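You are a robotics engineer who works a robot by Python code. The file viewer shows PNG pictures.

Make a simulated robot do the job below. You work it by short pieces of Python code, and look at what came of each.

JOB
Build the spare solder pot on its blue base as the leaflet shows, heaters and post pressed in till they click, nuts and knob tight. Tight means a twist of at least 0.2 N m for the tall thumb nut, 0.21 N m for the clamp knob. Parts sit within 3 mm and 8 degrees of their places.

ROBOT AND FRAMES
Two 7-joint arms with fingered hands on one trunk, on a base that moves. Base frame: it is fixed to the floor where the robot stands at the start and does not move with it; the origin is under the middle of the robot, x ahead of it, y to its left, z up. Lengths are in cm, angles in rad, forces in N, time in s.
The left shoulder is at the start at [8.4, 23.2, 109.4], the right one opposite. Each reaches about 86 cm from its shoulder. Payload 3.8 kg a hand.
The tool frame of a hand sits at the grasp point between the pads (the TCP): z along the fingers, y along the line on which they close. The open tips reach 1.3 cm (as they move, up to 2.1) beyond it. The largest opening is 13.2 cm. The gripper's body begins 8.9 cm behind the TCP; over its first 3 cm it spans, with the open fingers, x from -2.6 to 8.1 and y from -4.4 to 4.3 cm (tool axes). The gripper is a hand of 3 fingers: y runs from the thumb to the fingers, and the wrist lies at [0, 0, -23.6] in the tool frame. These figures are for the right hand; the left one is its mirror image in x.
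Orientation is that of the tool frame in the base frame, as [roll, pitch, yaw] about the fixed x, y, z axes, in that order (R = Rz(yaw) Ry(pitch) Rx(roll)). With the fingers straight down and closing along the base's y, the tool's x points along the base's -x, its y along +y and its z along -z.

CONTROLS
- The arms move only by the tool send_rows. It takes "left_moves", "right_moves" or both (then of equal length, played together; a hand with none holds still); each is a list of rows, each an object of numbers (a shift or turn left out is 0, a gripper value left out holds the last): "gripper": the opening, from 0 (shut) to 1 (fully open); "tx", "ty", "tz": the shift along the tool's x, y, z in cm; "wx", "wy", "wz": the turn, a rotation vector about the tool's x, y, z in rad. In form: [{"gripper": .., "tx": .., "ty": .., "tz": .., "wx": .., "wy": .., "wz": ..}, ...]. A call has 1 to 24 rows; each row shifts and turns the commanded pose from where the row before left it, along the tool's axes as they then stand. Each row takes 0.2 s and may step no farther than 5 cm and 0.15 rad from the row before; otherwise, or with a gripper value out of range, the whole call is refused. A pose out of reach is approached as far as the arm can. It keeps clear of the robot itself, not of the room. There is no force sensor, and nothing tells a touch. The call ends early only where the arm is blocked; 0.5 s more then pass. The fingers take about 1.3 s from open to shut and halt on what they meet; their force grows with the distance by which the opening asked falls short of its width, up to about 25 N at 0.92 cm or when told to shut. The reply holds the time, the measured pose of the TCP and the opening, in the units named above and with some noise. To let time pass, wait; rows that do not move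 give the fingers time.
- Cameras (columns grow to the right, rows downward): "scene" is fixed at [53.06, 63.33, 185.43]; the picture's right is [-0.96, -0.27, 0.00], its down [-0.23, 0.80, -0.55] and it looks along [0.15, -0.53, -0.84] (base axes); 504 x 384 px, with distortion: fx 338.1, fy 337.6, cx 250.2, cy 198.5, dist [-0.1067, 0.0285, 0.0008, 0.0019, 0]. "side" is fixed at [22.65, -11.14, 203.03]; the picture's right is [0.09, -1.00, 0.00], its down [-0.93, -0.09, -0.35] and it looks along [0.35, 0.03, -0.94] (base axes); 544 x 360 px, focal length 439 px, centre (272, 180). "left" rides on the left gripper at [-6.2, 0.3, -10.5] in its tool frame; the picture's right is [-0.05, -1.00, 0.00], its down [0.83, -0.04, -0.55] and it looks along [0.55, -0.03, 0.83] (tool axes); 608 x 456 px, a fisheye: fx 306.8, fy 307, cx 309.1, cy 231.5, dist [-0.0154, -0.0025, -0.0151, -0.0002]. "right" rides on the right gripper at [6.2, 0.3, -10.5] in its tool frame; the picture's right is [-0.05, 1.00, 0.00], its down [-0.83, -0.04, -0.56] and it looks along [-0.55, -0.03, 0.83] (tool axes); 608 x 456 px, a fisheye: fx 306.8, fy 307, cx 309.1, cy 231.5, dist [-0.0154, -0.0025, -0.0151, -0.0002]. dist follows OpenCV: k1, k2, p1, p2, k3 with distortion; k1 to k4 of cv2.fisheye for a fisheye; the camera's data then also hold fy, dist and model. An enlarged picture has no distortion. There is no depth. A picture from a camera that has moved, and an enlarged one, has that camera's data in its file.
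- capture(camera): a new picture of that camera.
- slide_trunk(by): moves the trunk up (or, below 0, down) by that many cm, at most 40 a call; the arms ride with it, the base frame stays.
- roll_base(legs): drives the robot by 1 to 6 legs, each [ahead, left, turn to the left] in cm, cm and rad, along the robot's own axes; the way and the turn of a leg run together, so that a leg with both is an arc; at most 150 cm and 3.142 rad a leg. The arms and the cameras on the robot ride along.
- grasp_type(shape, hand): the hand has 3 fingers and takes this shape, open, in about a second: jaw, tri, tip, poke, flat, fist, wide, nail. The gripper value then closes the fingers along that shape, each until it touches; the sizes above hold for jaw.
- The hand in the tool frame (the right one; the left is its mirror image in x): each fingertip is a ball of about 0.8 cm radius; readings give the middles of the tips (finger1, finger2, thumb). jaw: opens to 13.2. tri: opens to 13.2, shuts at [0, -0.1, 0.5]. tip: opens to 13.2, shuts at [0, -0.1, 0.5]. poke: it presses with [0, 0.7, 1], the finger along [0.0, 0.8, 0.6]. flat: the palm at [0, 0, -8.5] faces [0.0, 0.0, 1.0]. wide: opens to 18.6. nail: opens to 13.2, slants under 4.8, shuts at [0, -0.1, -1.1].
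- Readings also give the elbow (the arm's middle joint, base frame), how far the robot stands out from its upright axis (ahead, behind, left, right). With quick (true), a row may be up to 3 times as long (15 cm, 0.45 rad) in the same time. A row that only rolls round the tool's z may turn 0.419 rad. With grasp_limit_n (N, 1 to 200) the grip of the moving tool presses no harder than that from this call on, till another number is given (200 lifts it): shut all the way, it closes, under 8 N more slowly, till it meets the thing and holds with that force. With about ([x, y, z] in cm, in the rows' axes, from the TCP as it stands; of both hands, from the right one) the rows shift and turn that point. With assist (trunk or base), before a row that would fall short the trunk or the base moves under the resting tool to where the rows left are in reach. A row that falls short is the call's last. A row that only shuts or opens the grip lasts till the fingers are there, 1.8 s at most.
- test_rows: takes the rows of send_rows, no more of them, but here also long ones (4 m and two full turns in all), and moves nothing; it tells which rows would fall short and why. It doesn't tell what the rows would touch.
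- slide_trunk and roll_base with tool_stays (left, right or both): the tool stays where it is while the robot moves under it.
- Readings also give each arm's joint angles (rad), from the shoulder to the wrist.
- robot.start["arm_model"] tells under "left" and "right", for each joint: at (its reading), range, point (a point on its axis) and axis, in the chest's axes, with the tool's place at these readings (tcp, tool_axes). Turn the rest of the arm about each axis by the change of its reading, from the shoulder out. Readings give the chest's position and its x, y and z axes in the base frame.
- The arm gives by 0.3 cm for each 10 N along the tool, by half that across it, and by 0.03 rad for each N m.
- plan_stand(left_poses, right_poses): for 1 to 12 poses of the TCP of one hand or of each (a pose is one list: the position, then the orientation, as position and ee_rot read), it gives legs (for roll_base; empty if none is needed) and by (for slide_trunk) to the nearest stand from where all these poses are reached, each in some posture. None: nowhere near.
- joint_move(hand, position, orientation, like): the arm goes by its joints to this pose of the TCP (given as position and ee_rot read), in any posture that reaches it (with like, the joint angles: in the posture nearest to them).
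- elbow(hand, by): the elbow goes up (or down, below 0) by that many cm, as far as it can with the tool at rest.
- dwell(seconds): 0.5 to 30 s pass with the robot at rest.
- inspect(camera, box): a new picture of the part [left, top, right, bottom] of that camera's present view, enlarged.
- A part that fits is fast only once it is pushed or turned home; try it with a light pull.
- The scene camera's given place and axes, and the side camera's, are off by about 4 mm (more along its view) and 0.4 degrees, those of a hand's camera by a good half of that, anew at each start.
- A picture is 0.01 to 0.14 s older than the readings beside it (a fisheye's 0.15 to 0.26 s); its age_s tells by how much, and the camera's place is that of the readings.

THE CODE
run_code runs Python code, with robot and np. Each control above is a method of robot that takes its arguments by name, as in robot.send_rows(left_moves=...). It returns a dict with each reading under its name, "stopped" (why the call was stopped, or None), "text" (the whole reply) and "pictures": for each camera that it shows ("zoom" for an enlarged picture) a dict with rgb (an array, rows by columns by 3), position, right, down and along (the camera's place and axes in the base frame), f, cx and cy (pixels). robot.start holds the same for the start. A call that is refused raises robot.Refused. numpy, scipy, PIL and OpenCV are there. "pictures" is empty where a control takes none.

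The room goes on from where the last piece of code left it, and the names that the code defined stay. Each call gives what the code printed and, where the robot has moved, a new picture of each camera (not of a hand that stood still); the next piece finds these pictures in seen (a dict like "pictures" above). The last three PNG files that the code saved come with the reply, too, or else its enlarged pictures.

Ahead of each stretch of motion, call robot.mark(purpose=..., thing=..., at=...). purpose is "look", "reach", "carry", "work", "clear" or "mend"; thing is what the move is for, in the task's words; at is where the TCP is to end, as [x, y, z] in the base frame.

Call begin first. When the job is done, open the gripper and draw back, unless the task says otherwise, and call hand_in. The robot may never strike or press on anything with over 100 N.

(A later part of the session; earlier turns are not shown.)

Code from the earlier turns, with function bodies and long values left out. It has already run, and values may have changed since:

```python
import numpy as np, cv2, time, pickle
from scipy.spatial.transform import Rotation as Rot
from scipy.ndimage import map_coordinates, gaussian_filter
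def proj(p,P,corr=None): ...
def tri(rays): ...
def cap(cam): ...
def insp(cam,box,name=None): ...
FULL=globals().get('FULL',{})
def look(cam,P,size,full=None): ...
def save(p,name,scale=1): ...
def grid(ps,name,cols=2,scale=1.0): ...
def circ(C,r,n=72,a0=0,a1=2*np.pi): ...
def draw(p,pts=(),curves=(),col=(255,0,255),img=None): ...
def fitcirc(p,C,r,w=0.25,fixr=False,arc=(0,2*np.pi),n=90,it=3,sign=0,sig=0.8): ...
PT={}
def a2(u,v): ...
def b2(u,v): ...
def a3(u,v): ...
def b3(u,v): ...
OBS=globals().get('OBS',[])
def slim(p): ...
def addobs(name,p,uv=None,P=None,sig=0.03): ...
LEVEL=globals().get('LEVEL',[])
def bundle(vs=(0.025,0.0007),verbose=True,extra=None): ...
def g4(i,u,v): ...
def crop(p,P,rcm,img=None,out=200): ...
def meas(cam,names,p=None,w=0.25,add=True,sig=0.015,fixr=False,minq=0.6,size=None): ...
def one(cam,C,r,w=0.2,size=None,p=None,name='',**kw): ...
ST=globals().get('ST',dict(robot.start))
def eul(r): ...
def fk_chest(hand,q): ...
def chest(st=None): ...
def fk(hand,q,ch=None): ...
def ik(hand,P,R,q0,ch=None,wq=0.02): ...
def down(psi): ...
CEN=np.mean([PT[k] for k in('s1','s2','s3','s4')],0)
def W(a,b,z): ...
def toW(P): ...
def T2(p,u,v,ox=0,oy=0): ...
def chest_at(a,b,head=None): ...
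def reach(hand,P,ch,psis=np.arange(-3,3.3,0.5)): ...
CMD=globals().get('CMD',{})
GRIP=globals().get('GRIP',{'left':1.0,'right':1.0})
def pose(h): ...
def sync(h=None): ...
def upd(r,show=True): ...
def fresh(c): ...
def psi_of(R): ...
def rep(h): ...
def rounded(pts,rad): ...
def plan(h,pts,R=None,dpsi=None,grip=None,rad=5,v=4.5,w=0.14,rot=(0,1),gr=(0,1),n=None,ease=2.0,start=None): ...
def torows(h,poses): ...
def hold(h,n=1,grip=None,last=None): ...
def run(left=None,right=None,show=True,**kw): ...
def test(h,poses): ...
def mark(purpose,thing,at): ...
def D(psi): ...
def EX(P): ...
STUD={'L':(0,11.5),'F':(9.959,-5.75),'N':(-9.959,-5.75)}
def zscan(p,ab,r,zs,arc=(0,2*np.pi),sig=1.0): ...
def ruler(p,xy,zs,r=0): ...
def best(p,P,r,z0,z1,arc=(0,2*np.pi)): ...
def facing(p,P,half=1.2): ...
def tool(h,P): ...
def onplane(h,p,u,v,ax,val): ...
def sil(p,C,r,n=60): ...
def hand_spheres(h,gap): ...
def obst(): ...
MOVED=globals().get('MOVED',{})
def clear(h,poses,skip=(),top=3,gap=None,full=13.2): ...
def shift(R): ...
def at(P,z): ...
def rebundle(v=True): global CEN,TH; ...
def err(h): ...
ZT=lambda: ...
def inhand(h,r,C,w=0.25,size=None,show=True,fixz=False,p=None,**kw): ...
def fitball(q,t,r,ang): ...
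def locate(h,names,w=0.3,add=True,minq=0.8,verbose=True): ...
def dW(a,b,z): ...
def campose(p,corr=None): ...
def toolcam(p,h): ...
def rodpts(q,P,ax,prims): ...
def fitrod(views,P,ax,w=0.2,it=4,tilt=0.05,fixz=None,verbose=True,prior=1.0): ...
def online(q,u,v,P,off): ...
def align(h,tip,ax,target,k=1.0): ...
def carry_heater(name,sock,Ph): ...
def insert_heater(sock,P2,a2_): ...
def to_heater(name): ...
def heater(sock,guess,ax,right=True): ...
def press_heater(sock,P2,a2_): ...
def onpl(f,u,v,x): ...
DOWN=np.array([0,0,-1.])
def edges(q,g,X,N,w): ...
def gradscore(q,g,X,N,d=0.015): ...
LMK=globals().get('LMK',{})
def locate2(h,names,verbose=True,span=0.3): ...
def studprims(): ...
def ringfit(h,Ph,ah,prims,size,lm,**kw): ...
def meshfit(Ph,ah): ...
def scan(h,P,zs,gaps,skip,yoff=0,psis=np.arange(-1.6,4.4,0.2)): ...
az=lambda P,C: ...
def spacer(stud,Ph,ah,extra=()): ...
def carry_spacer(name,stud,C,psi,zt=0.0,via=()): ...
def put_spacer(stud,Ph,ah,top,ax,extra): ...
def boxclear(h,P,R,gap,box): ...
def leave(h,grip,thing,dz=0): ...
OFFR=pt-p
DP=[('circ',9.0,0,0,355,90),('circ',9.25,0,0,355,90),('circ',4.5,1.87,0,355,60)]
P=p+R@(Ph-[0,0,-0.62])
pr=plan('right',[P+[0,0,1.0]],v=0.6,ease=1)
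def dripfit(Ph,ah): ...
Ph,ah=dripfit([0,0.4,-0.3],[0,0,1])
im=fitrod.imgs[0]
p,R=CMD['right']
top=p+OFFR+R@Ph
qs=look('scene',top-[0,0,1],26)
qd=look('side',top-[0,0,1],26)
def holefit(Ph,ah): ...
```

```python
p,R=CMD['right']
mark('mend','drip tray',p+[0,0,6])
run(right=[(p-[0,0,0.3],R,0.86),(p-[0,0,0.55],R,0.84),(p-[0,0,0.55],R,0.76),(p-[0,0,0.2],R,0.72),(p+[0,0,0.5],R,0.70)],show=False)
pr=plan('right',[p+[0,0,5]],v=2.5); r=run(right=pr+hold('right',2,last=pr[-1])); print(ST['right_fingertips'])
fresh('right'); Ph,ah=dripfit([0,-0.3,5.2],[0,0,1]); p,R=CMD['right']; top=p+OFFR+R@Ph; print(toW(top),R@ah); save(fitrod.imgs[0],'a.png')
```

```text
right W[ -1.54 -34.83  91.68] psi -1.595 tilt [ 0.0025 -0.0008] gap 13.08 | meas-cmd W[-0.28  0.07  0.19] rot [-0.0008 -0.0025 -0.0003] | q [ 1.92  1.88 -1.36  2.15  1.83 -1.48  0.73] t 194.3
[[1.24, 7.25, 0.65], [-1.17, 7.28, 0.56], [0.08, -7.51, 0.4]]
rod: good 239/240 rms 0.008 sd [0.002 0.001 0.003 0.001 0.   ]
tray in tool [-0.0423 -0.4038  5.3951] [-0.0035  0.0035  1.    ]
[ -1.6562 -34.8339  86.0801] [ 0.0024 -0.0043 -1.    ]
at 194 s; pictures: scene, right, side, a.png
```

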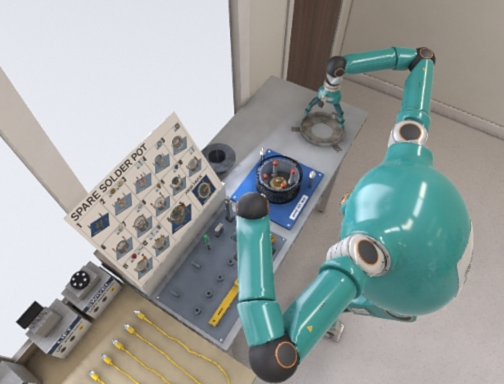

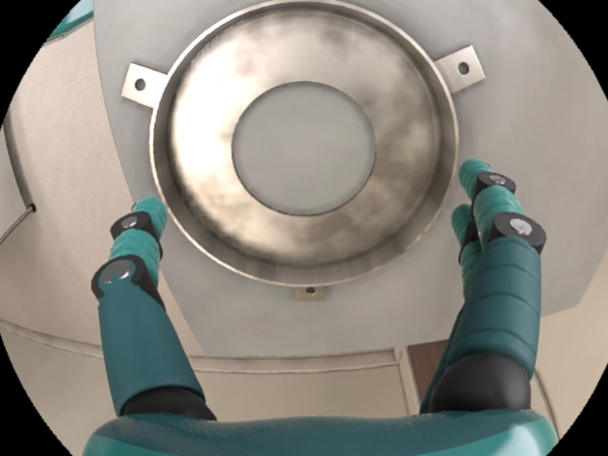

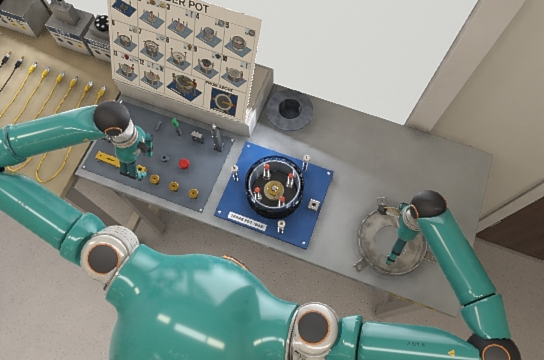

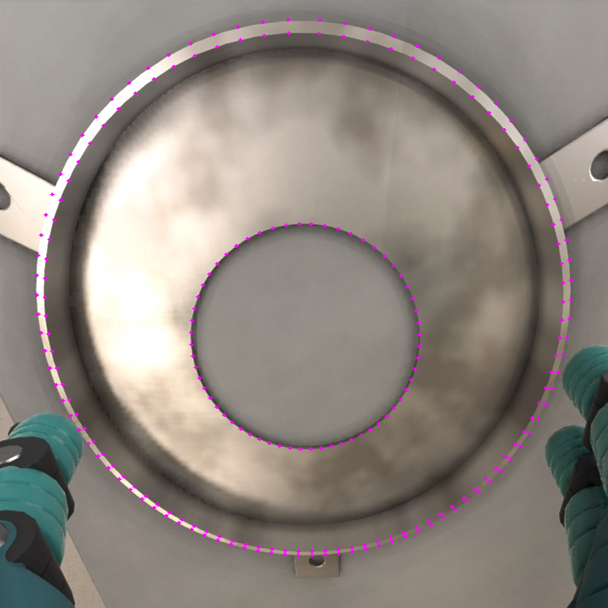

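```python
for n in('ear1','ear2','ear3'):
    PT[n+'0']=PT[n].copy()
    for i,o in enumerate(OBS):
        if o[0]==n: OBS[i]=(n+'0',)+o[1:]
LEVEL.append(['ear10','ear20','ear30'])
qs=look('scene',top-[0,0,1],28); qd=look('side',top-[0,0,1],28)
Pd,ad=fitrod([(qs,DP),(qd,DP)],top,DOWN,w=0.2,tilt=0.002); print('tray',toW(Pd))
def ears(views,Pd,ad,az0,w=0.3,zd=1.87):
    out=[]
    for k in range(3):
        a=az0+k*2*np.pi/3; E=Pd+ad*zd+11.5*dW(np.cos(a),np.sin(a),0); E[2]+=-( (E-Pd-ad*zd)@ad)/ad[2]
        for cam in views:
            f=FULL.get(cam) or fresh(cam); uv=proj(f,E); H,Wd=f['rgb'].shape[:2]
            if not(5<uv[0]<Wd-5 and 5<uv[1]<H-5): continue
            q=look(cam,E,14 if cam in('side','scene') else 3.6); C,r_,e,g=fitcirc(q,E,0.41,w=w,fixr=True); C,r_,e,g=fitcirc(q,C,0.41,w=0.1)
            if g>0.8 and abs(r_-0.41)<0.04:
                d=toW(C)-toW(Pd+ad*zd); out.append((k,cam,np.arctan2(d[1],d[0])-k*2*np.pi/3,np.hypot(d[0],d[1]),C))
    for o in out: print('  ear',o[0],o[1],'az %.2f deg r %.2f'%(np.degrees((o[2]+np.pi)%(2*np.pi)-np.pi),o[3]))
    return out
eo=ears(['side','scene'],Pd,ad,np.radians(28.6))
AZ=np.mean([(o[2]+np.pi)%(2*np.pi)-np.pi for o in eo]); print(np.degrees(AZ))
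phi=AZ+np.pi/2; u=dW(np.cos(phi),np.sin(phi),0); Rg=D(AZ)
GL=Pd+u*9.10-[0,0,0.2]; GR=Pd-u*9.16-[0,0,0.2]; print(toW(GL),toW(GR))
pl=plan('left',[W(-8,15,103),W(-7,-15,103),at(GL,97),GL+[0,0,2.2]],R=Rg,rad=[10,10,4],grip=0.17)
test('left',pl+plan('left',[GL],start=pl[-1]))
q,e=ik('left',GL,Rg,np.array(ST['left_joint angles'])); print(q,e)
print(robot.plan_stand(left_poses=[list(GL)+list(Rot.from_matrix(Rg).as_euler('xyz')),list(GL+[0,0,10])+list(Rot.from_matrix(Rg).as_euler('xyz'))],right_poses=[list(GR)+list(Rot.from_matrix(Rg).as_euler('xyz'))])['text'])
```

```text
rod: good 379/480 rms 0.008 sd [0.001 0.001 0.002 0.    0.   ]
tray [ -1.7281 -34.9024  86.0917]
  ear 0 side az 27.94 deg r 11.45
  ear 0 scene az 28.31 deg r 11.50
  ear 1 side az 27.86 deg r 11.56
  ear 1 scene az 27.54 deg r 11.59
  ear 2 side az 27.59 deg r 11.50
27.84956633249963
[ -5.9791 -26.8564  85.8917] [  2.551  -43.0015  85.8917]
left 19 rows: every row is in reach
left fingertips at the last pose, as now bent (base frame): [[51.0, -29.3, 85.6], [48.6, -29.7, 85.6], [51.0, -35.0, 85.7]]
[ 2.4005 -0.1805 -1.5396  0.8782 -1.1997  1.4025  0.4264] 0.00011725539198760458
legs: [[7.5, -7.5, 0.0]]
by: 0.0
at 194 s; pictures: scene, side, 877_zoom.png, 878_zoom.png, 879_zoom.png
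```

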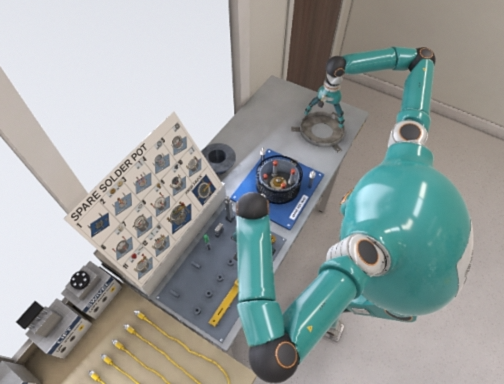

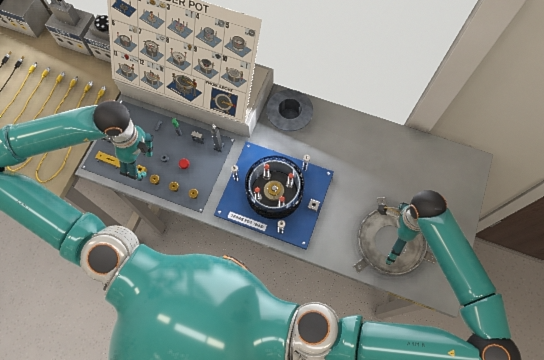

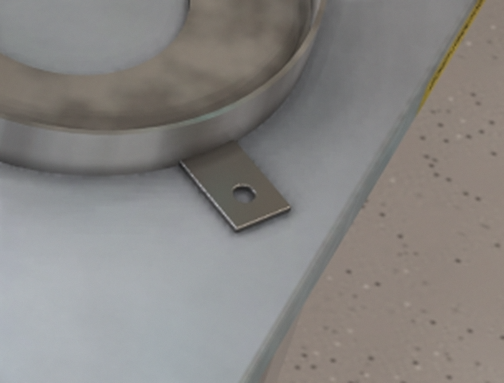

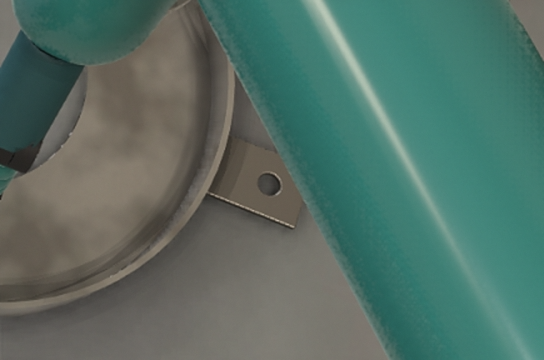

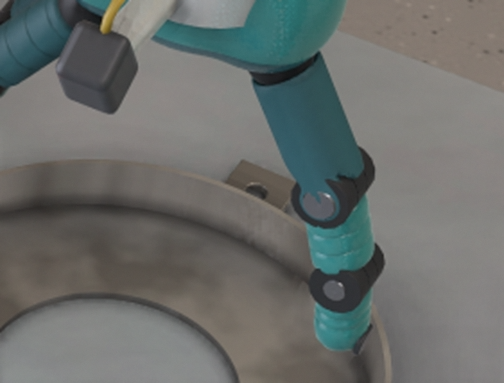

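```python
MOVED['drip']=None
def handsdist(pl,pr,fl=13.2,fr=18.6):
    out=[]
    for (p,R,g),(q,S,h) in zip(pl,pr):
        A=hand_spheres('left',g*fl); B=hand_spheres('right',min(h*fr,13.2)); a=A[:,:3]@R.T+p; b=B[:,:3]@S.T+q
        out.append((np.linalg.norm(a[:,None]-b[None],axis=2)-A[:,3:4]-B[:,3]).min())
    return round(min(out),1)
OFFL=dW(-0.05,-0.15,-0.1); OFFR=dW(-0.05,0.03,0)
pl=plan('left',[W(-8,15,103),W(-7,-15,103),at(GL-OFFL,97),GL-OFFL+[0,0,1.9]],R=Rg,rad=[10,10,4],grip=0.17)
pr=plan('right',[at(GR-OFFR,92.5),GR-OFFR+[0,0,1.9]],R=Rg,rad=3,grip=0.125,n=len(pl),rot=(0,0.92),gr=(0,0.7))
print(len(pl),handsdist(pl,pr),clear('left',pl),max(abs(x.get('wz',0)) for x in torows('right',pr)))
```

```text
18 7.0 [('stN', (7.49, 9)), ('stL', (8.68, 4)), ('spN', (8.75, 9))] 0.14137680895072596
at 194 s; pictures: none, as the robot has not moved
```

```python
mark('reach','drip tray',pl[-1][0])
r=run(left=pl+hold('left',3,last=pl[-1]),right=pr); print(ST['left_fingertips'],ST['right_fingertips'])
LMK['drip']=(Pd,DP,19,1.0)
ims=[]
TR={}
for h in('left','right'):
    fresh(h); TR[h]=locate2(h,['drip'],span=0.4); ims+=locate2.tiles
    pt,Rt=TR[h]; print(h,'centre in tool',((Pd-pt)@Rt).round(2))
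grid(ims,'a.png')
```

```text
left W[ -5.97 -26.91  88.11] psi 0.486 tilt [-0.0055 -0.0028] gap 2.36 | meas-cmd W[-0.04 -0.2   0.22] rot [-0.0028  0.0055 -0.0002] | q [ 2.42 -0.18 -1.49  0.86 -1.21  1.45  0.42] t 198.7
right W[  2.37 -43.    87.77] psi 0.481 tilt [-0.0029  0.0041] gap 2.31 | meas-cmd W[-0.23  0.03 -0.02] rot [ 0.0041  0.0029 -0.0052] | q [ 1.72  1.87 -1.34  1.87  1.8  -1.39 -1.64] t 198.7
[[-1.22, 1.94, 0.46], [1.18, 1.85, 0.54], [-0.02, -2.03, 0.35]] [[1.2, 1.97, 0.47], [-1.19, 1.85, 0.53], [-0.03, -2.15, 0.37]]
locate left  drip 193/240 shift [ 0.163  0.107  0.107 -0.     0.    -0.   ] true-cmd [ 0.062 -0.065  0.21 ]
left centre in tool [ 0.13 -9.12  2.  ]
locate right  drip 196/240 shift [ 0.104 -0.023 -0.006 -0.     0.001 -0.   ] true-cmd [-0.073  0.076  0.035]
right centre in tool [0.05 9.1  1.76]
at 199 s; pictures: scene, right, left, side, a.png
```

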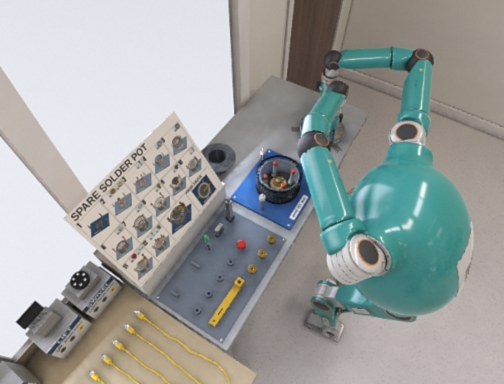

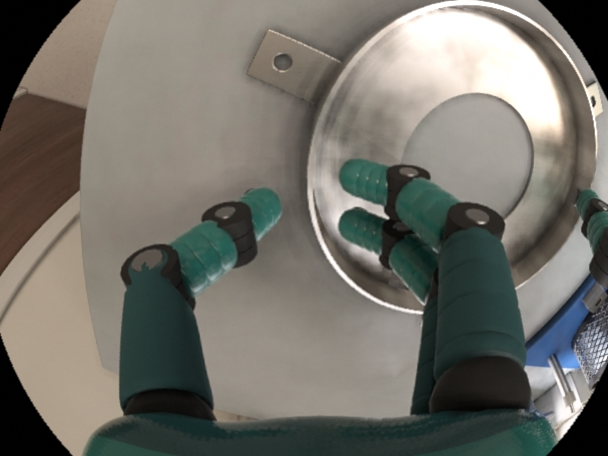

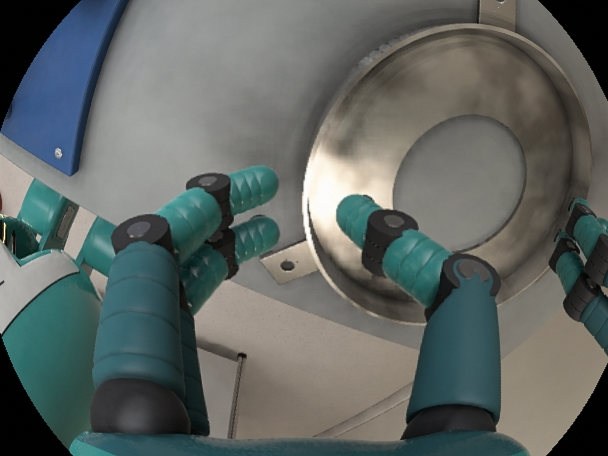

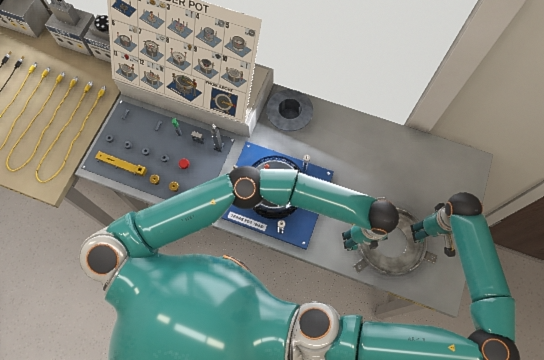

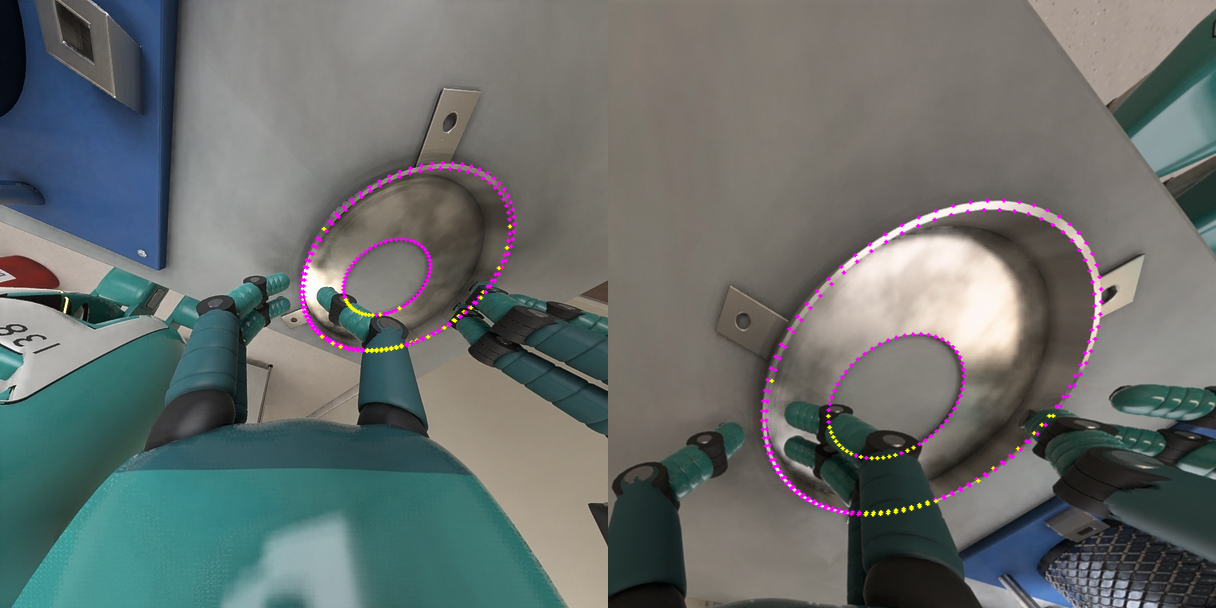

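```python
pls={}
for h,t in(('left',[0,-9.08,-0.1]),('right',[0,9.08,-0.1])):
    pt,Rt=TR[h]; p,R=CMD[h]; pls[h]=plan(h,[p+R@((Pd-pt)@Rt-t)],n=3,ease=1.3)
mark('reach','drip tray',pls['left'][-1][0])
run(left=pls['left'],right=pls['right'],show=False)
r=run(left=hold('left',1,grip=0),right=hold('right',1,grip=0),grasp_limit_n=15); print(ST['left_fingertips'],ST['right_fingertips'])
G0={h:(CMD[h][0].copy(),CMD[h][1].copy()) for h in CMD}
mark('carry','drip tray',CMD['left'][0]+[0,0,1.2])
r=run(**{h:(lambda x:x+hold(h,2,last=x[-1]))(plan(h,[CMD[h][0]+[0,0,1.2]],n=2,ease=1)) for h in('left','right')}); print(ST['left_fingertips'],ST['right_fingertips'])
def trayin(h,C,a):
    f=toolcam(fresh(h),h); q=toolcam(look(h,np.array(C)+[0,0,1],19,full=f),h)
    C,a=fitrod([(q,DP)],C,a,w=0.12,it=5); print(h,'tray in tool',C.round(3),a.round(3)); return C,a
TL=trayin('left',[0,-9.08,-0.1],[0,0,1]); ims=fitrod.imgs; TRt=trayin('right',[0,9.08,-0.1],[0,0,1]); grid(ims+fitrod.imgs,'a.png')
```

```text
left W[ -5.99 -26.98  86.01] psi 0.486 tilt [-0.0038 -0.0013] gap 0.02 | meas-cmd W[ 0.03 -0.17  0.22] rot [-0.0013  0.0038 -0.0002] | q [ 2.38 -0.19 -1.52  0.86 -1.22  1.42  0.42] t 201.7
right W[  2.37 -43.09  85.95] psi 0.487 tilt [-0.0012  0.0055] gap 0.04 | meas-cmd W[-0.17 -0.06  0.02] rot [0.0055 0.0012 0.0008] | q [ 1.68  1.86 -1.36  1.88  1.78 -1.34 -1.64] t 201.7
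[[-1.19, 0.58, 0.5], [1.09, 0.74, 0.42], [0.03, -0.73, 0.25]] [[1.22, 0.77, 0.44], [-1.13, 0.81, 0.49], [0.06, -0.81, 0.37]]
left W[ -5.9  -27.11  87.17] psi 0.486 tilt [-0.0058 -0.0017] gap 0.02 | meas-cmd W[ 0.12 -0.3   0.18] rot [-0.0017  0.0058 -0.0002] | q [ 2.4  -0.18 -1.5   0.86 -1.21  1.44  0.42] t 202.6
right W[  2.19 -42.97  87.11] psi 0.487 tilt [-0.0012  0.0055] gap 0.03 | meas-cmd W[-0.35  0.07 -0.02] rot [0.0055 0.0012 0.0008] | q [ 1.7   1.87 -1.34  1.88  1.79 -1.37 -1.65] t 202.6
[[-1.19, 0.58, 0.5], [1.09, 0.74, 0.42], [0.03, -0.73, 0.25]] [[1.22, 0.77, 0.44], [-1.13, 0.81, 0.49], [0.06, -0.81, 0.37]]
rod: good 154/240 rms 0.010 sd [0.004 0.002 0.006 0.001 0.001]
left tray in tool [-0.019 -9.121 -0.155] [0.022 0.035 0.999]
rod: good 159/240 rms 0.010 sd [0.003 0.001 0.005 0.001 0.001]
right tray in tool [ 0.022  9.086 -0.153] [-0.022 -0.039  0.999]
at 203 s; pictures: scene, right, left, side, a.png
```

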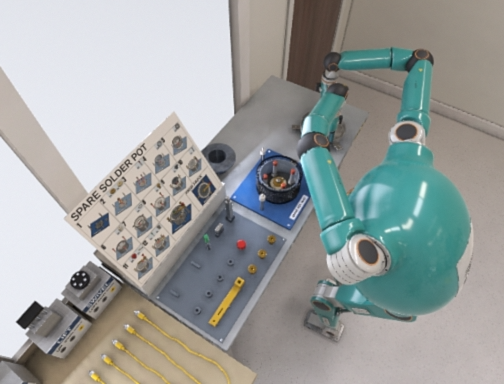

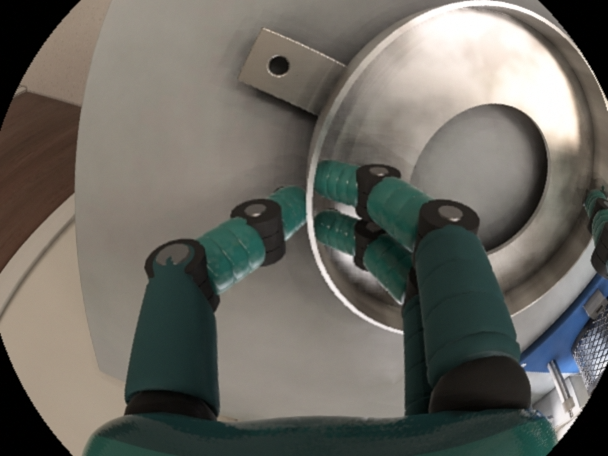

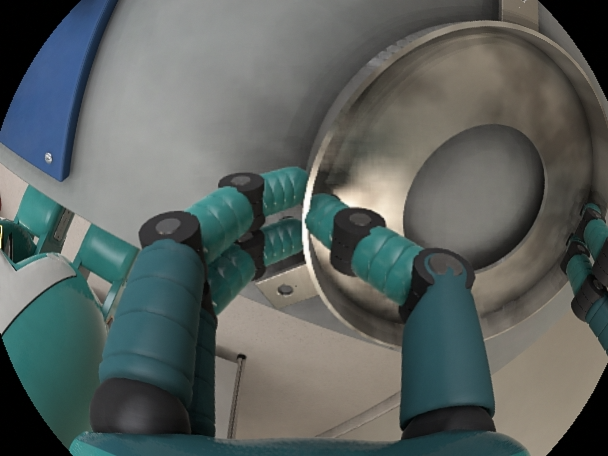

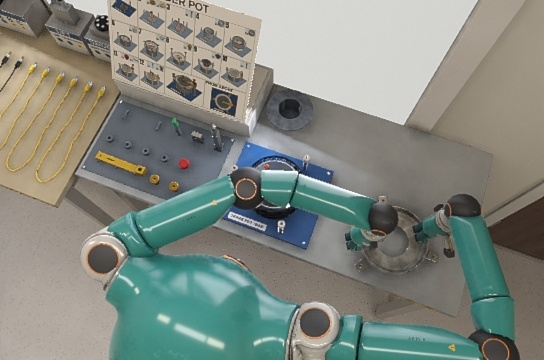

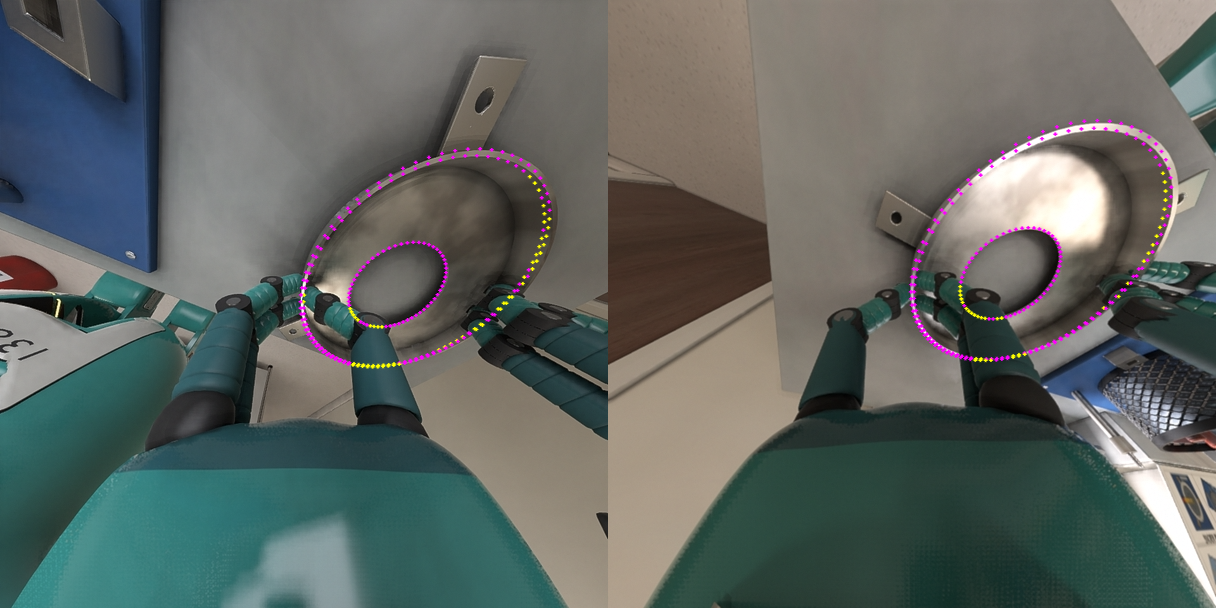

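```python
def both(C0,poses):
    """poses of the tray (centre, rotation from now) -> poses of both hands"""
    return {h:[(c+dR@(CMD[h][0]-C0),dR@CMD[h][1],0) for c,dR,_ in poses] for h in('left','right')}
C0=Pd+[0,0,1.2]; dpsi=np.radians(-30)-AZ
tp=plan('left',[W(-1.7,-31,98),W(-1,-18,99.2),at(CEN,99.2),at(CEN,97.3)],R=Rot.from_euler('z',dpsi).as_matrix(),dpsi=dpsi,start=(C0,np.eye(3),0),rad=[5,8,2],v=3.3,rot=(0.15,0.9))
B=both(C0,tp); print(len(tp)); test('left',B['left']); test('right',B['right'])
r=robot.test_rows(left_moves=torows('left',B['left']),right_moves=torows('right',B['right'])); print(r['text'])
print(clear('left',B['left'],gap=0.3),clear('right',B['right'],gap=0.3))
```

```text
15
left 15 rows: every row is in reach
left fingertips at the last pose, as now bent (base frame): [[71.1, -1.9, 96.6], [69.5, -0.1, 96.7], [69.3, -1.9, 96.8]]
right 15 rows: right hand would fall short: row 7, 8, 9, 10, 11, 12, 13, 14, 15 (row 7: the arm would meet the other arm; short by 2.2 cm and 0.07 rad; the last pose is in reach with the trunk moved by -20.0 cm; with assist the robot looks for a place from which the rows are in reach)
right fingertips at the last pose, as now bent (base frame): [[56.5, -12.6, 96.7], [58.2, -14.3, 96.7], [56.2, -14.6, 96.8]]
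every row is in reach
left fingertips at the last pose, as now bent (base frame): [[71.1, -1.9, 96.6], [69.5, -0.1, 96.7], [69.3, -1.9, 96.8]]
right fingertips at the last pose, as now bent (base frame): [[56.5, -12.6, 96.7], [58.2, -14.3, 96.7], [56.2, -14.6, 96.8]]
[('mesh', (2.98, 14)), ('s1', (3.82, 14)), ('refl', (3.94, 14))] [('mesh', (3.13, 14)), ('s3', (3.88, 14)), ('refl', (4.14, 14))]
at 203 s; pictures: scene, side
```

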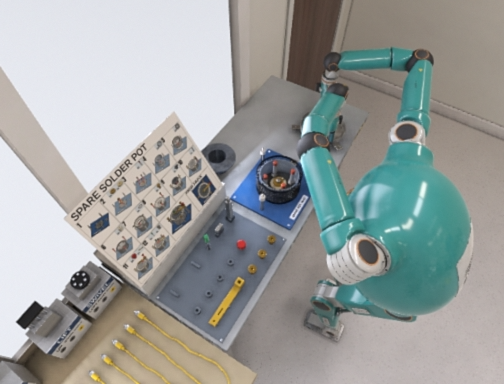

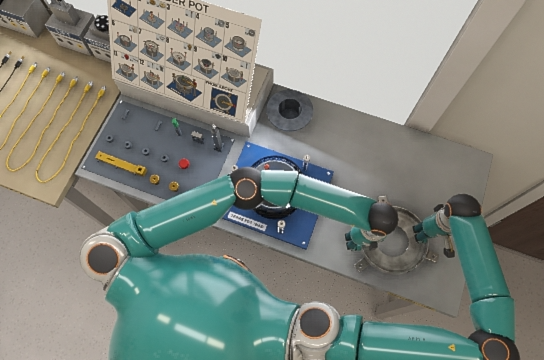

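```python
mark('carry','drip tray',B['left'][-1][0])
r=run(left=B['left']+[B['left'][-1]]*3,right=B['right']+[B['right'][-1]]*3); print(ST['left_fingertips'],ST['right_fingertips'])
fresh('left');fresh('right')
ps=[look('right',LMK['stN'][0]+[0,0,0.6],4),look('left',LMK['stL'][0]+[0,0,0.3],4),look('scene',LMK['stL'][0],10),look('scene',LMK['stF'][0],10),look('side',LMK['stF'][0],10),look('side',LMK['stL'][0],10)]
grid(ps,'a.png',cols=3)
```

```text
left W[ 4.66  7.71 97.07] psi -0.520 tilt [-0.0054  0.0003] gap 0.03 | meas-cmd W[ 0.09 -0.24  0.07] rot [0.0003 0.0054 0.0033] | q [ 2.19  0.93 -1.29  1.8  -1.28  1.64 -0.72] t 206.3
right W[-4.65 -8.01 97.08] psi -0.522 tilt [-0.0018 -0.0004] gap 0.03 | meas-cmd W[-0.03 -0.07 -0.06] rot [-0.0004  0.0018  0.0013] | q [ 2.18  1.12 -1.22  2.2   1.95 -1.61  0.55] t 206.3
[[-1.19, 0.58, 0.5], [1.28, 0.64, 0.4], [0.03, -0.73, 0.25]] [[1.22, 0.77, 0.44], [-1.13, 0.81, 0.49], [0.06, -0.81, 0.37]]
at 206 s; pictures: scene, right, left, side, a.png
```

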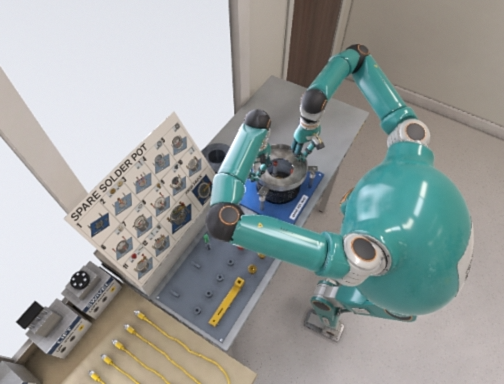

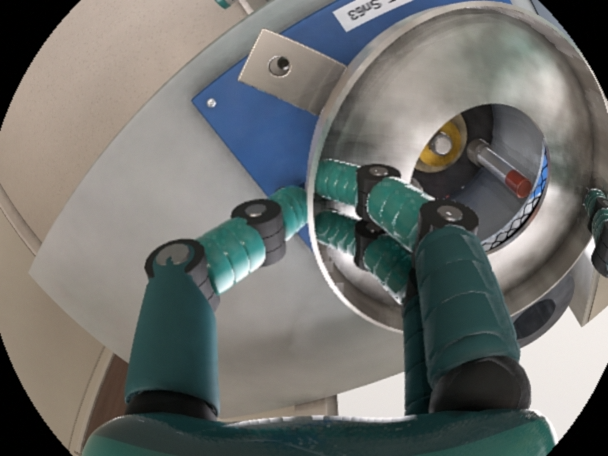

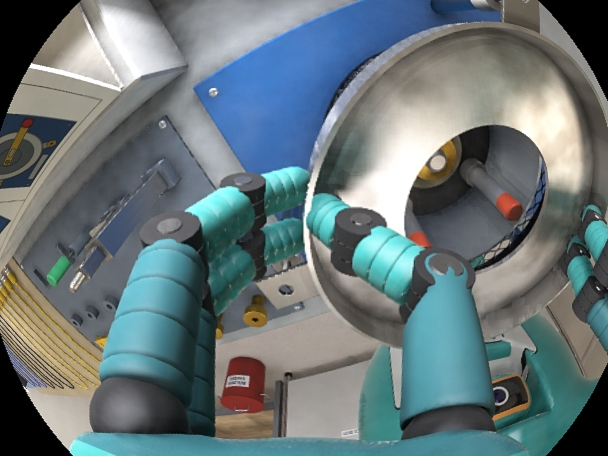

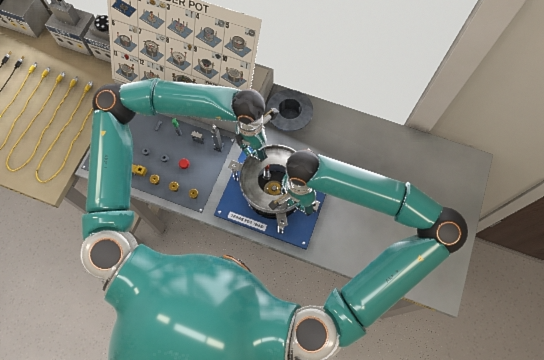

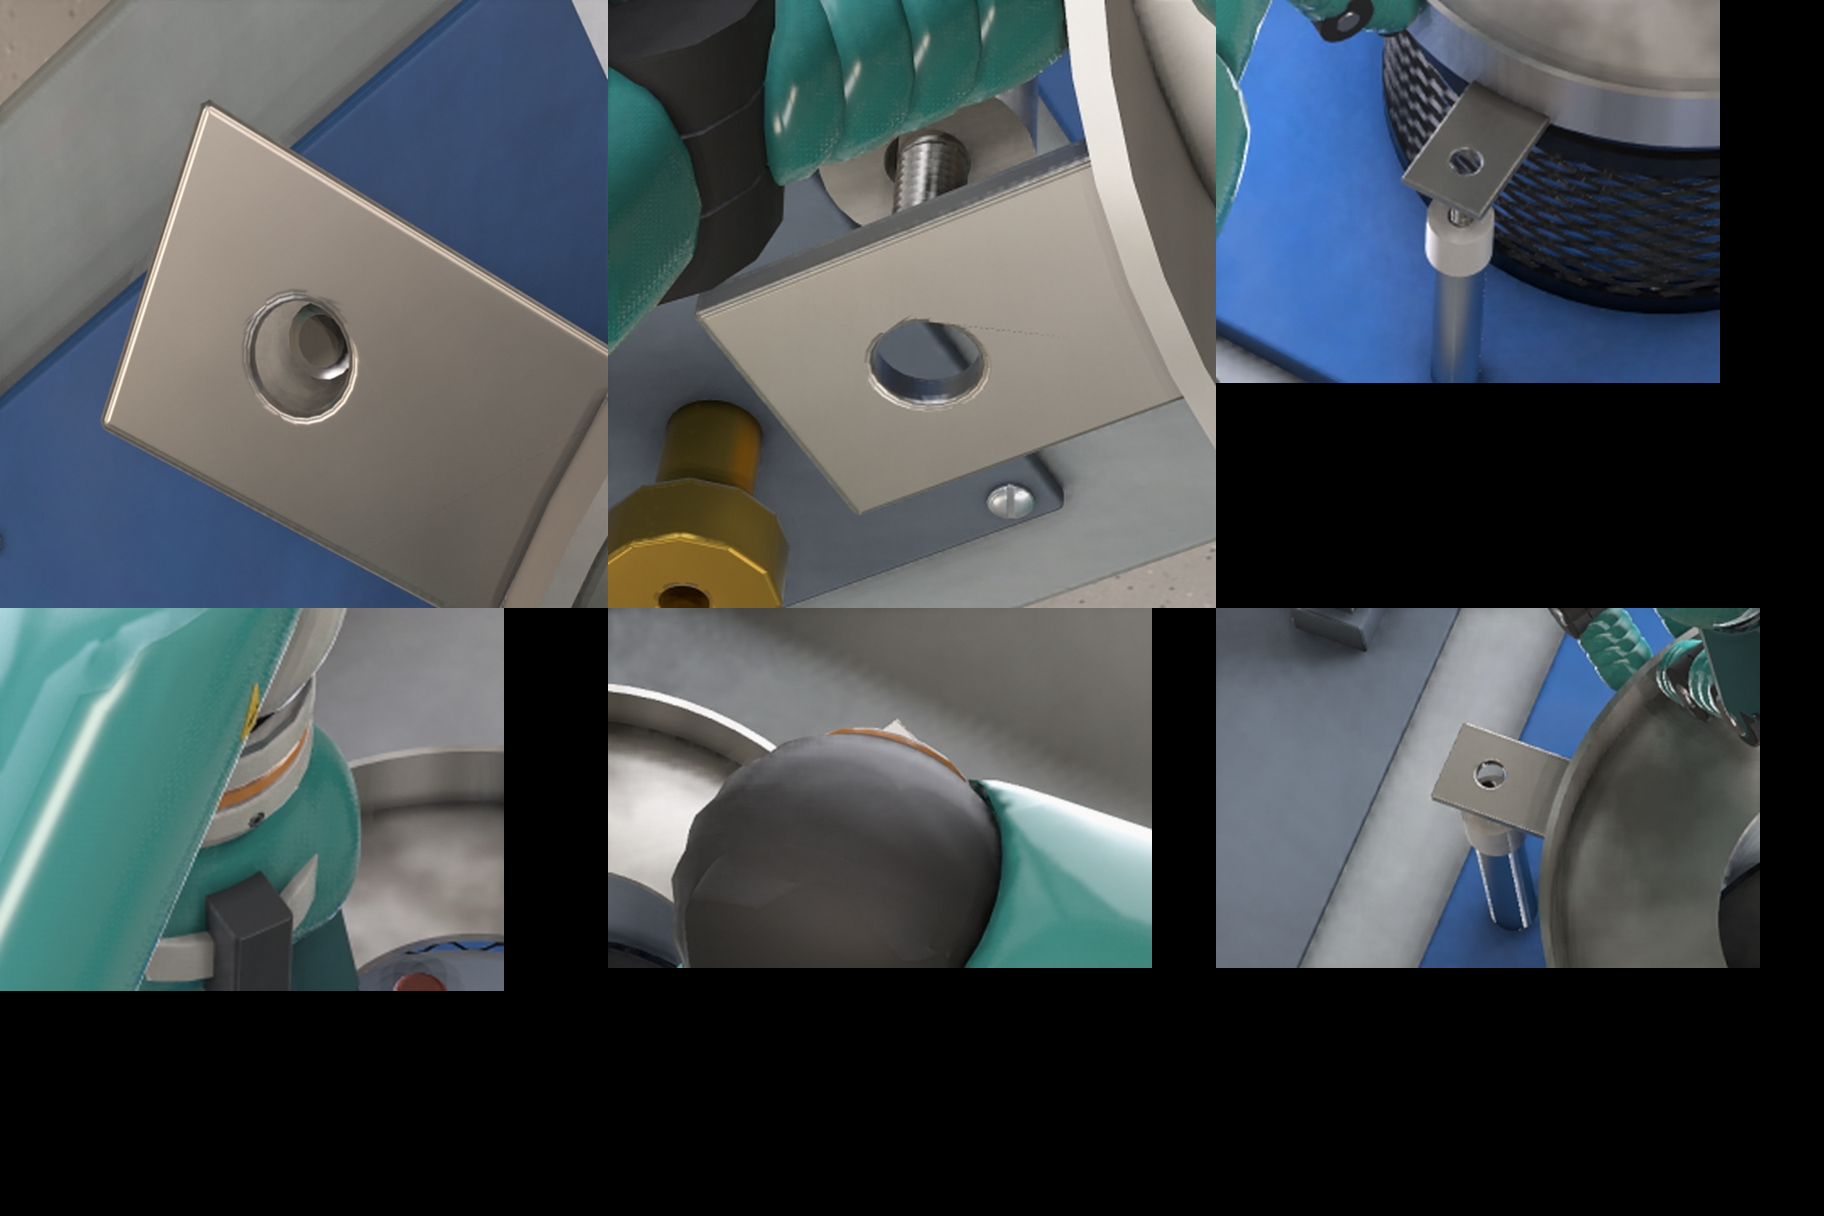

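```python
for c in ['left','right','side','scene']: fresh(c)
grid([FULL['left'],FULL['right'],FULL['side'],FULL['scene']],'a.png',2)
print({k:(toW(v[0]).round(2),v[2:]) for k,v in LMK.items()})
print(STUD, CMD, GRIP)
import dis
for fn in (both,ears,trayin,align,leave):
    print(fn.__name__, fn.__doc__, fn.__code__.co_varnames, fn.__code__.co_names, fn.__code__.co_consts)
```

```text
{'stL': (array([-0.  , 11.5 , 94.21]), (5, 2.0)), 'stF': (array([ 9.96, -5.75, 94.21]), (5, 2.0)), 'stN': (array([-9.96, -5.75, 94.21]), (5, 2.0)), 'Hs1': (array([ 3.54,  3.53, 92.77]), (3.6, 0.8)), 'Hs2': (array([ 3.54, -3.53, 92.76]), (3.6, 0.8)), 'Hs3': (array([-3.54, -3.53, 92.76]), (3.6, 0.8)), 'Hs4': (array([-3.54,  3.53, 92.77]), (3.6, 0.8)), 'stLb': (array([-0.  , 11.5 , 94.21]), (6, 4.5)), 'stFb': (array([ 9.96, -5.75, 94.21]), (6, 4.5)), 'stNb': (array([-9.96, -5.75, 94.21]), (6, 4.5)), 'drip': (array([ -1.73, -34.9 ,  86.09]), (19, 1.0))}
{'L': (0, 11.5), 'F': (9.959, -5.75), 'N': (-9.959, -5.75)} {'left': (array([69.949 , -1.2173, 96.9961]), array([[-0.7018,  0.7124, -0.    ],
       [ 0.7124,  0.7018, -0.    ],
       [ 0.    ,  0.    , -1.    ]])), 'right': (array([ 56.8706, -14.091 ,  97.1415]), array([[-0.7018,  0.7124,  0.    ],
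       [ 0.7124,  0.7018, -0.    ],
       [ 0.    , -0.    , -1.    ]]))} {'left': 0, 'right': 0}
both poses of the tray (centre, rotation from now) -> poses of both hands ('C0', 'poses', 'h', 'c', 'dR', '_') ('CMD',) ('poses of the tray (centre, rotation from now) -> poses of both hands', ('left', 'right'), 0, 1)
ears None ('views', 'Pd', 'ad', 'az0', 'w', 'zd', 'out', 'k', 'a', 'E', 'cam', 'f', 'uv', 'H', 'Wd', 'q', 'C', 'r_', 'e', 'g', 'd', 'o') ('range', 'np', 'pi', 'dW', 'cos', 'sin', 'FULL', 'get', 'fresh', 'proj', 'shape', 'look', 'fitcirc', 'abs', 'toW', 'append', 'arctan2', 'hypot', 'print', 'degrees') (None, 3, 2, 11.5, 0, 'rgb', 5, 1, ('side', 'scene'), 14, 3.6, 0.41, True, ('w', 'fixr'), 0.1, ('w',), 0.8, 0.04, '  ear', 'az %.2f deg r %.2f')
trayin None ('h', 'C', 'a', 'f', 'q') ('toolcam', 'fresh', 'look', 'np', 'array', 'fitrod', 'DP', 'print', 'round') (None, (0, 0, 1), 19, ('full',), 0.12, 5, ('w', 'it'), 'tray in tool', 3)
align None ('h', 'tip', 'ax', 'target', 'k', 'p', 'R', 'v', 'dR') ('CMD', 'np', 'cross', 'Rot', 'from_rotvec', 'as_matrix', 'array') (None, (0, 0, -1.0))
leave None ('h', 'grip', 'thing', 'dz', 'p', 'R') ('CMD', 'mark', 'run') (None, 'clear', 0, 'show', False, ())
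at 206 s; pictures: a.png
```

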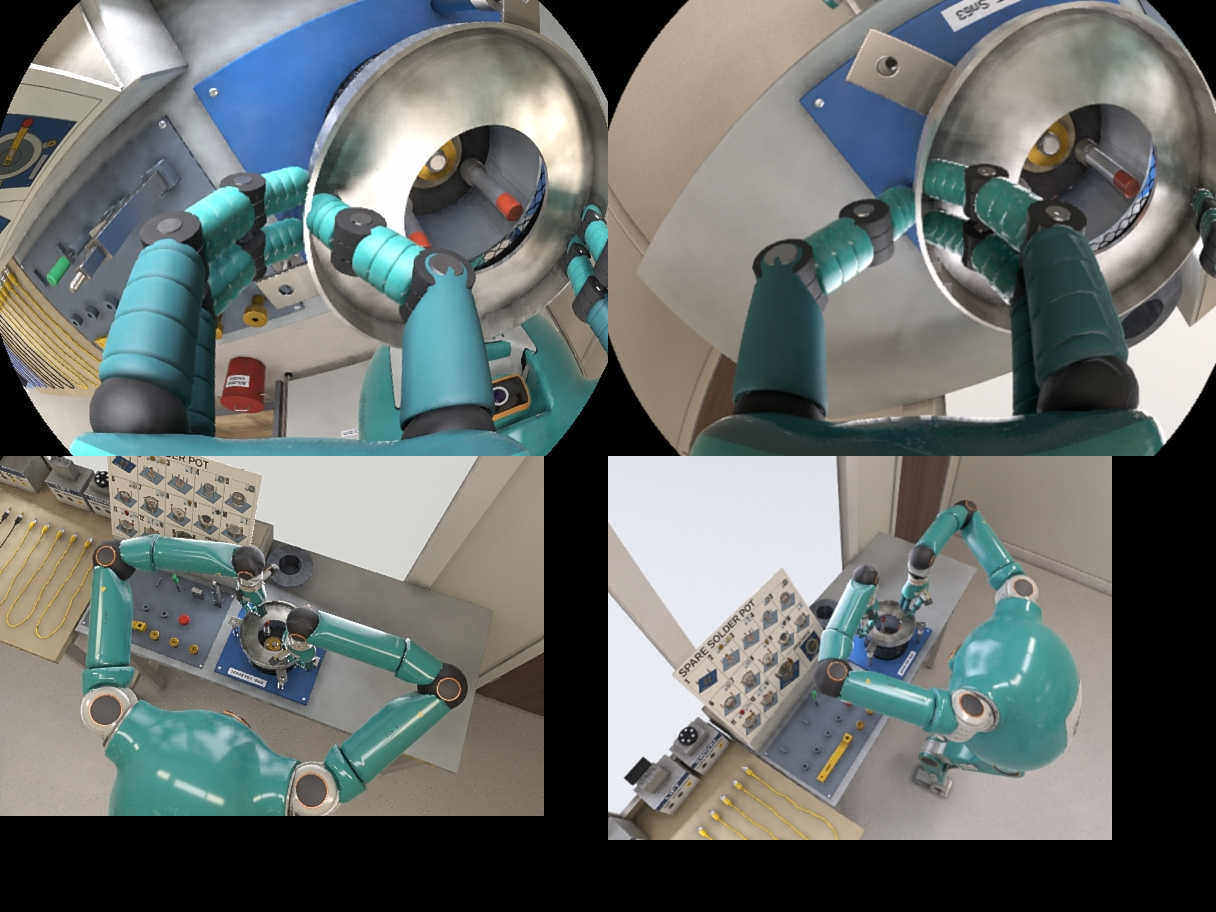

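```python
stN=LMK['stN'][0]; stL=LMK['stL'][0]; stF=LMK['stF'][0]
zN=look('right',at(stN,95.0),4.0); zL=look('left',at(stL,95.0),5.0); zF=look('left',at(stF,95.0),6.0); zN2=look('side',at(stN,95),10)
grid([draw(zN,[stN],[circ(stN,0.2),circ(at(stN,95.4),0.41)]),draw(zL,[stL],[circ(stL,0.2),circ(at(stL,95.4),0.41)]),draw(zF,[stF],[circ(stF,0.2),circ(at(stF,95.4),0.41)]),draw(zN2,[stN],[circ(at(stN,95.4),0.41)])],'a.png',2)
```

```text
at 206 s; pictures: a.png
```

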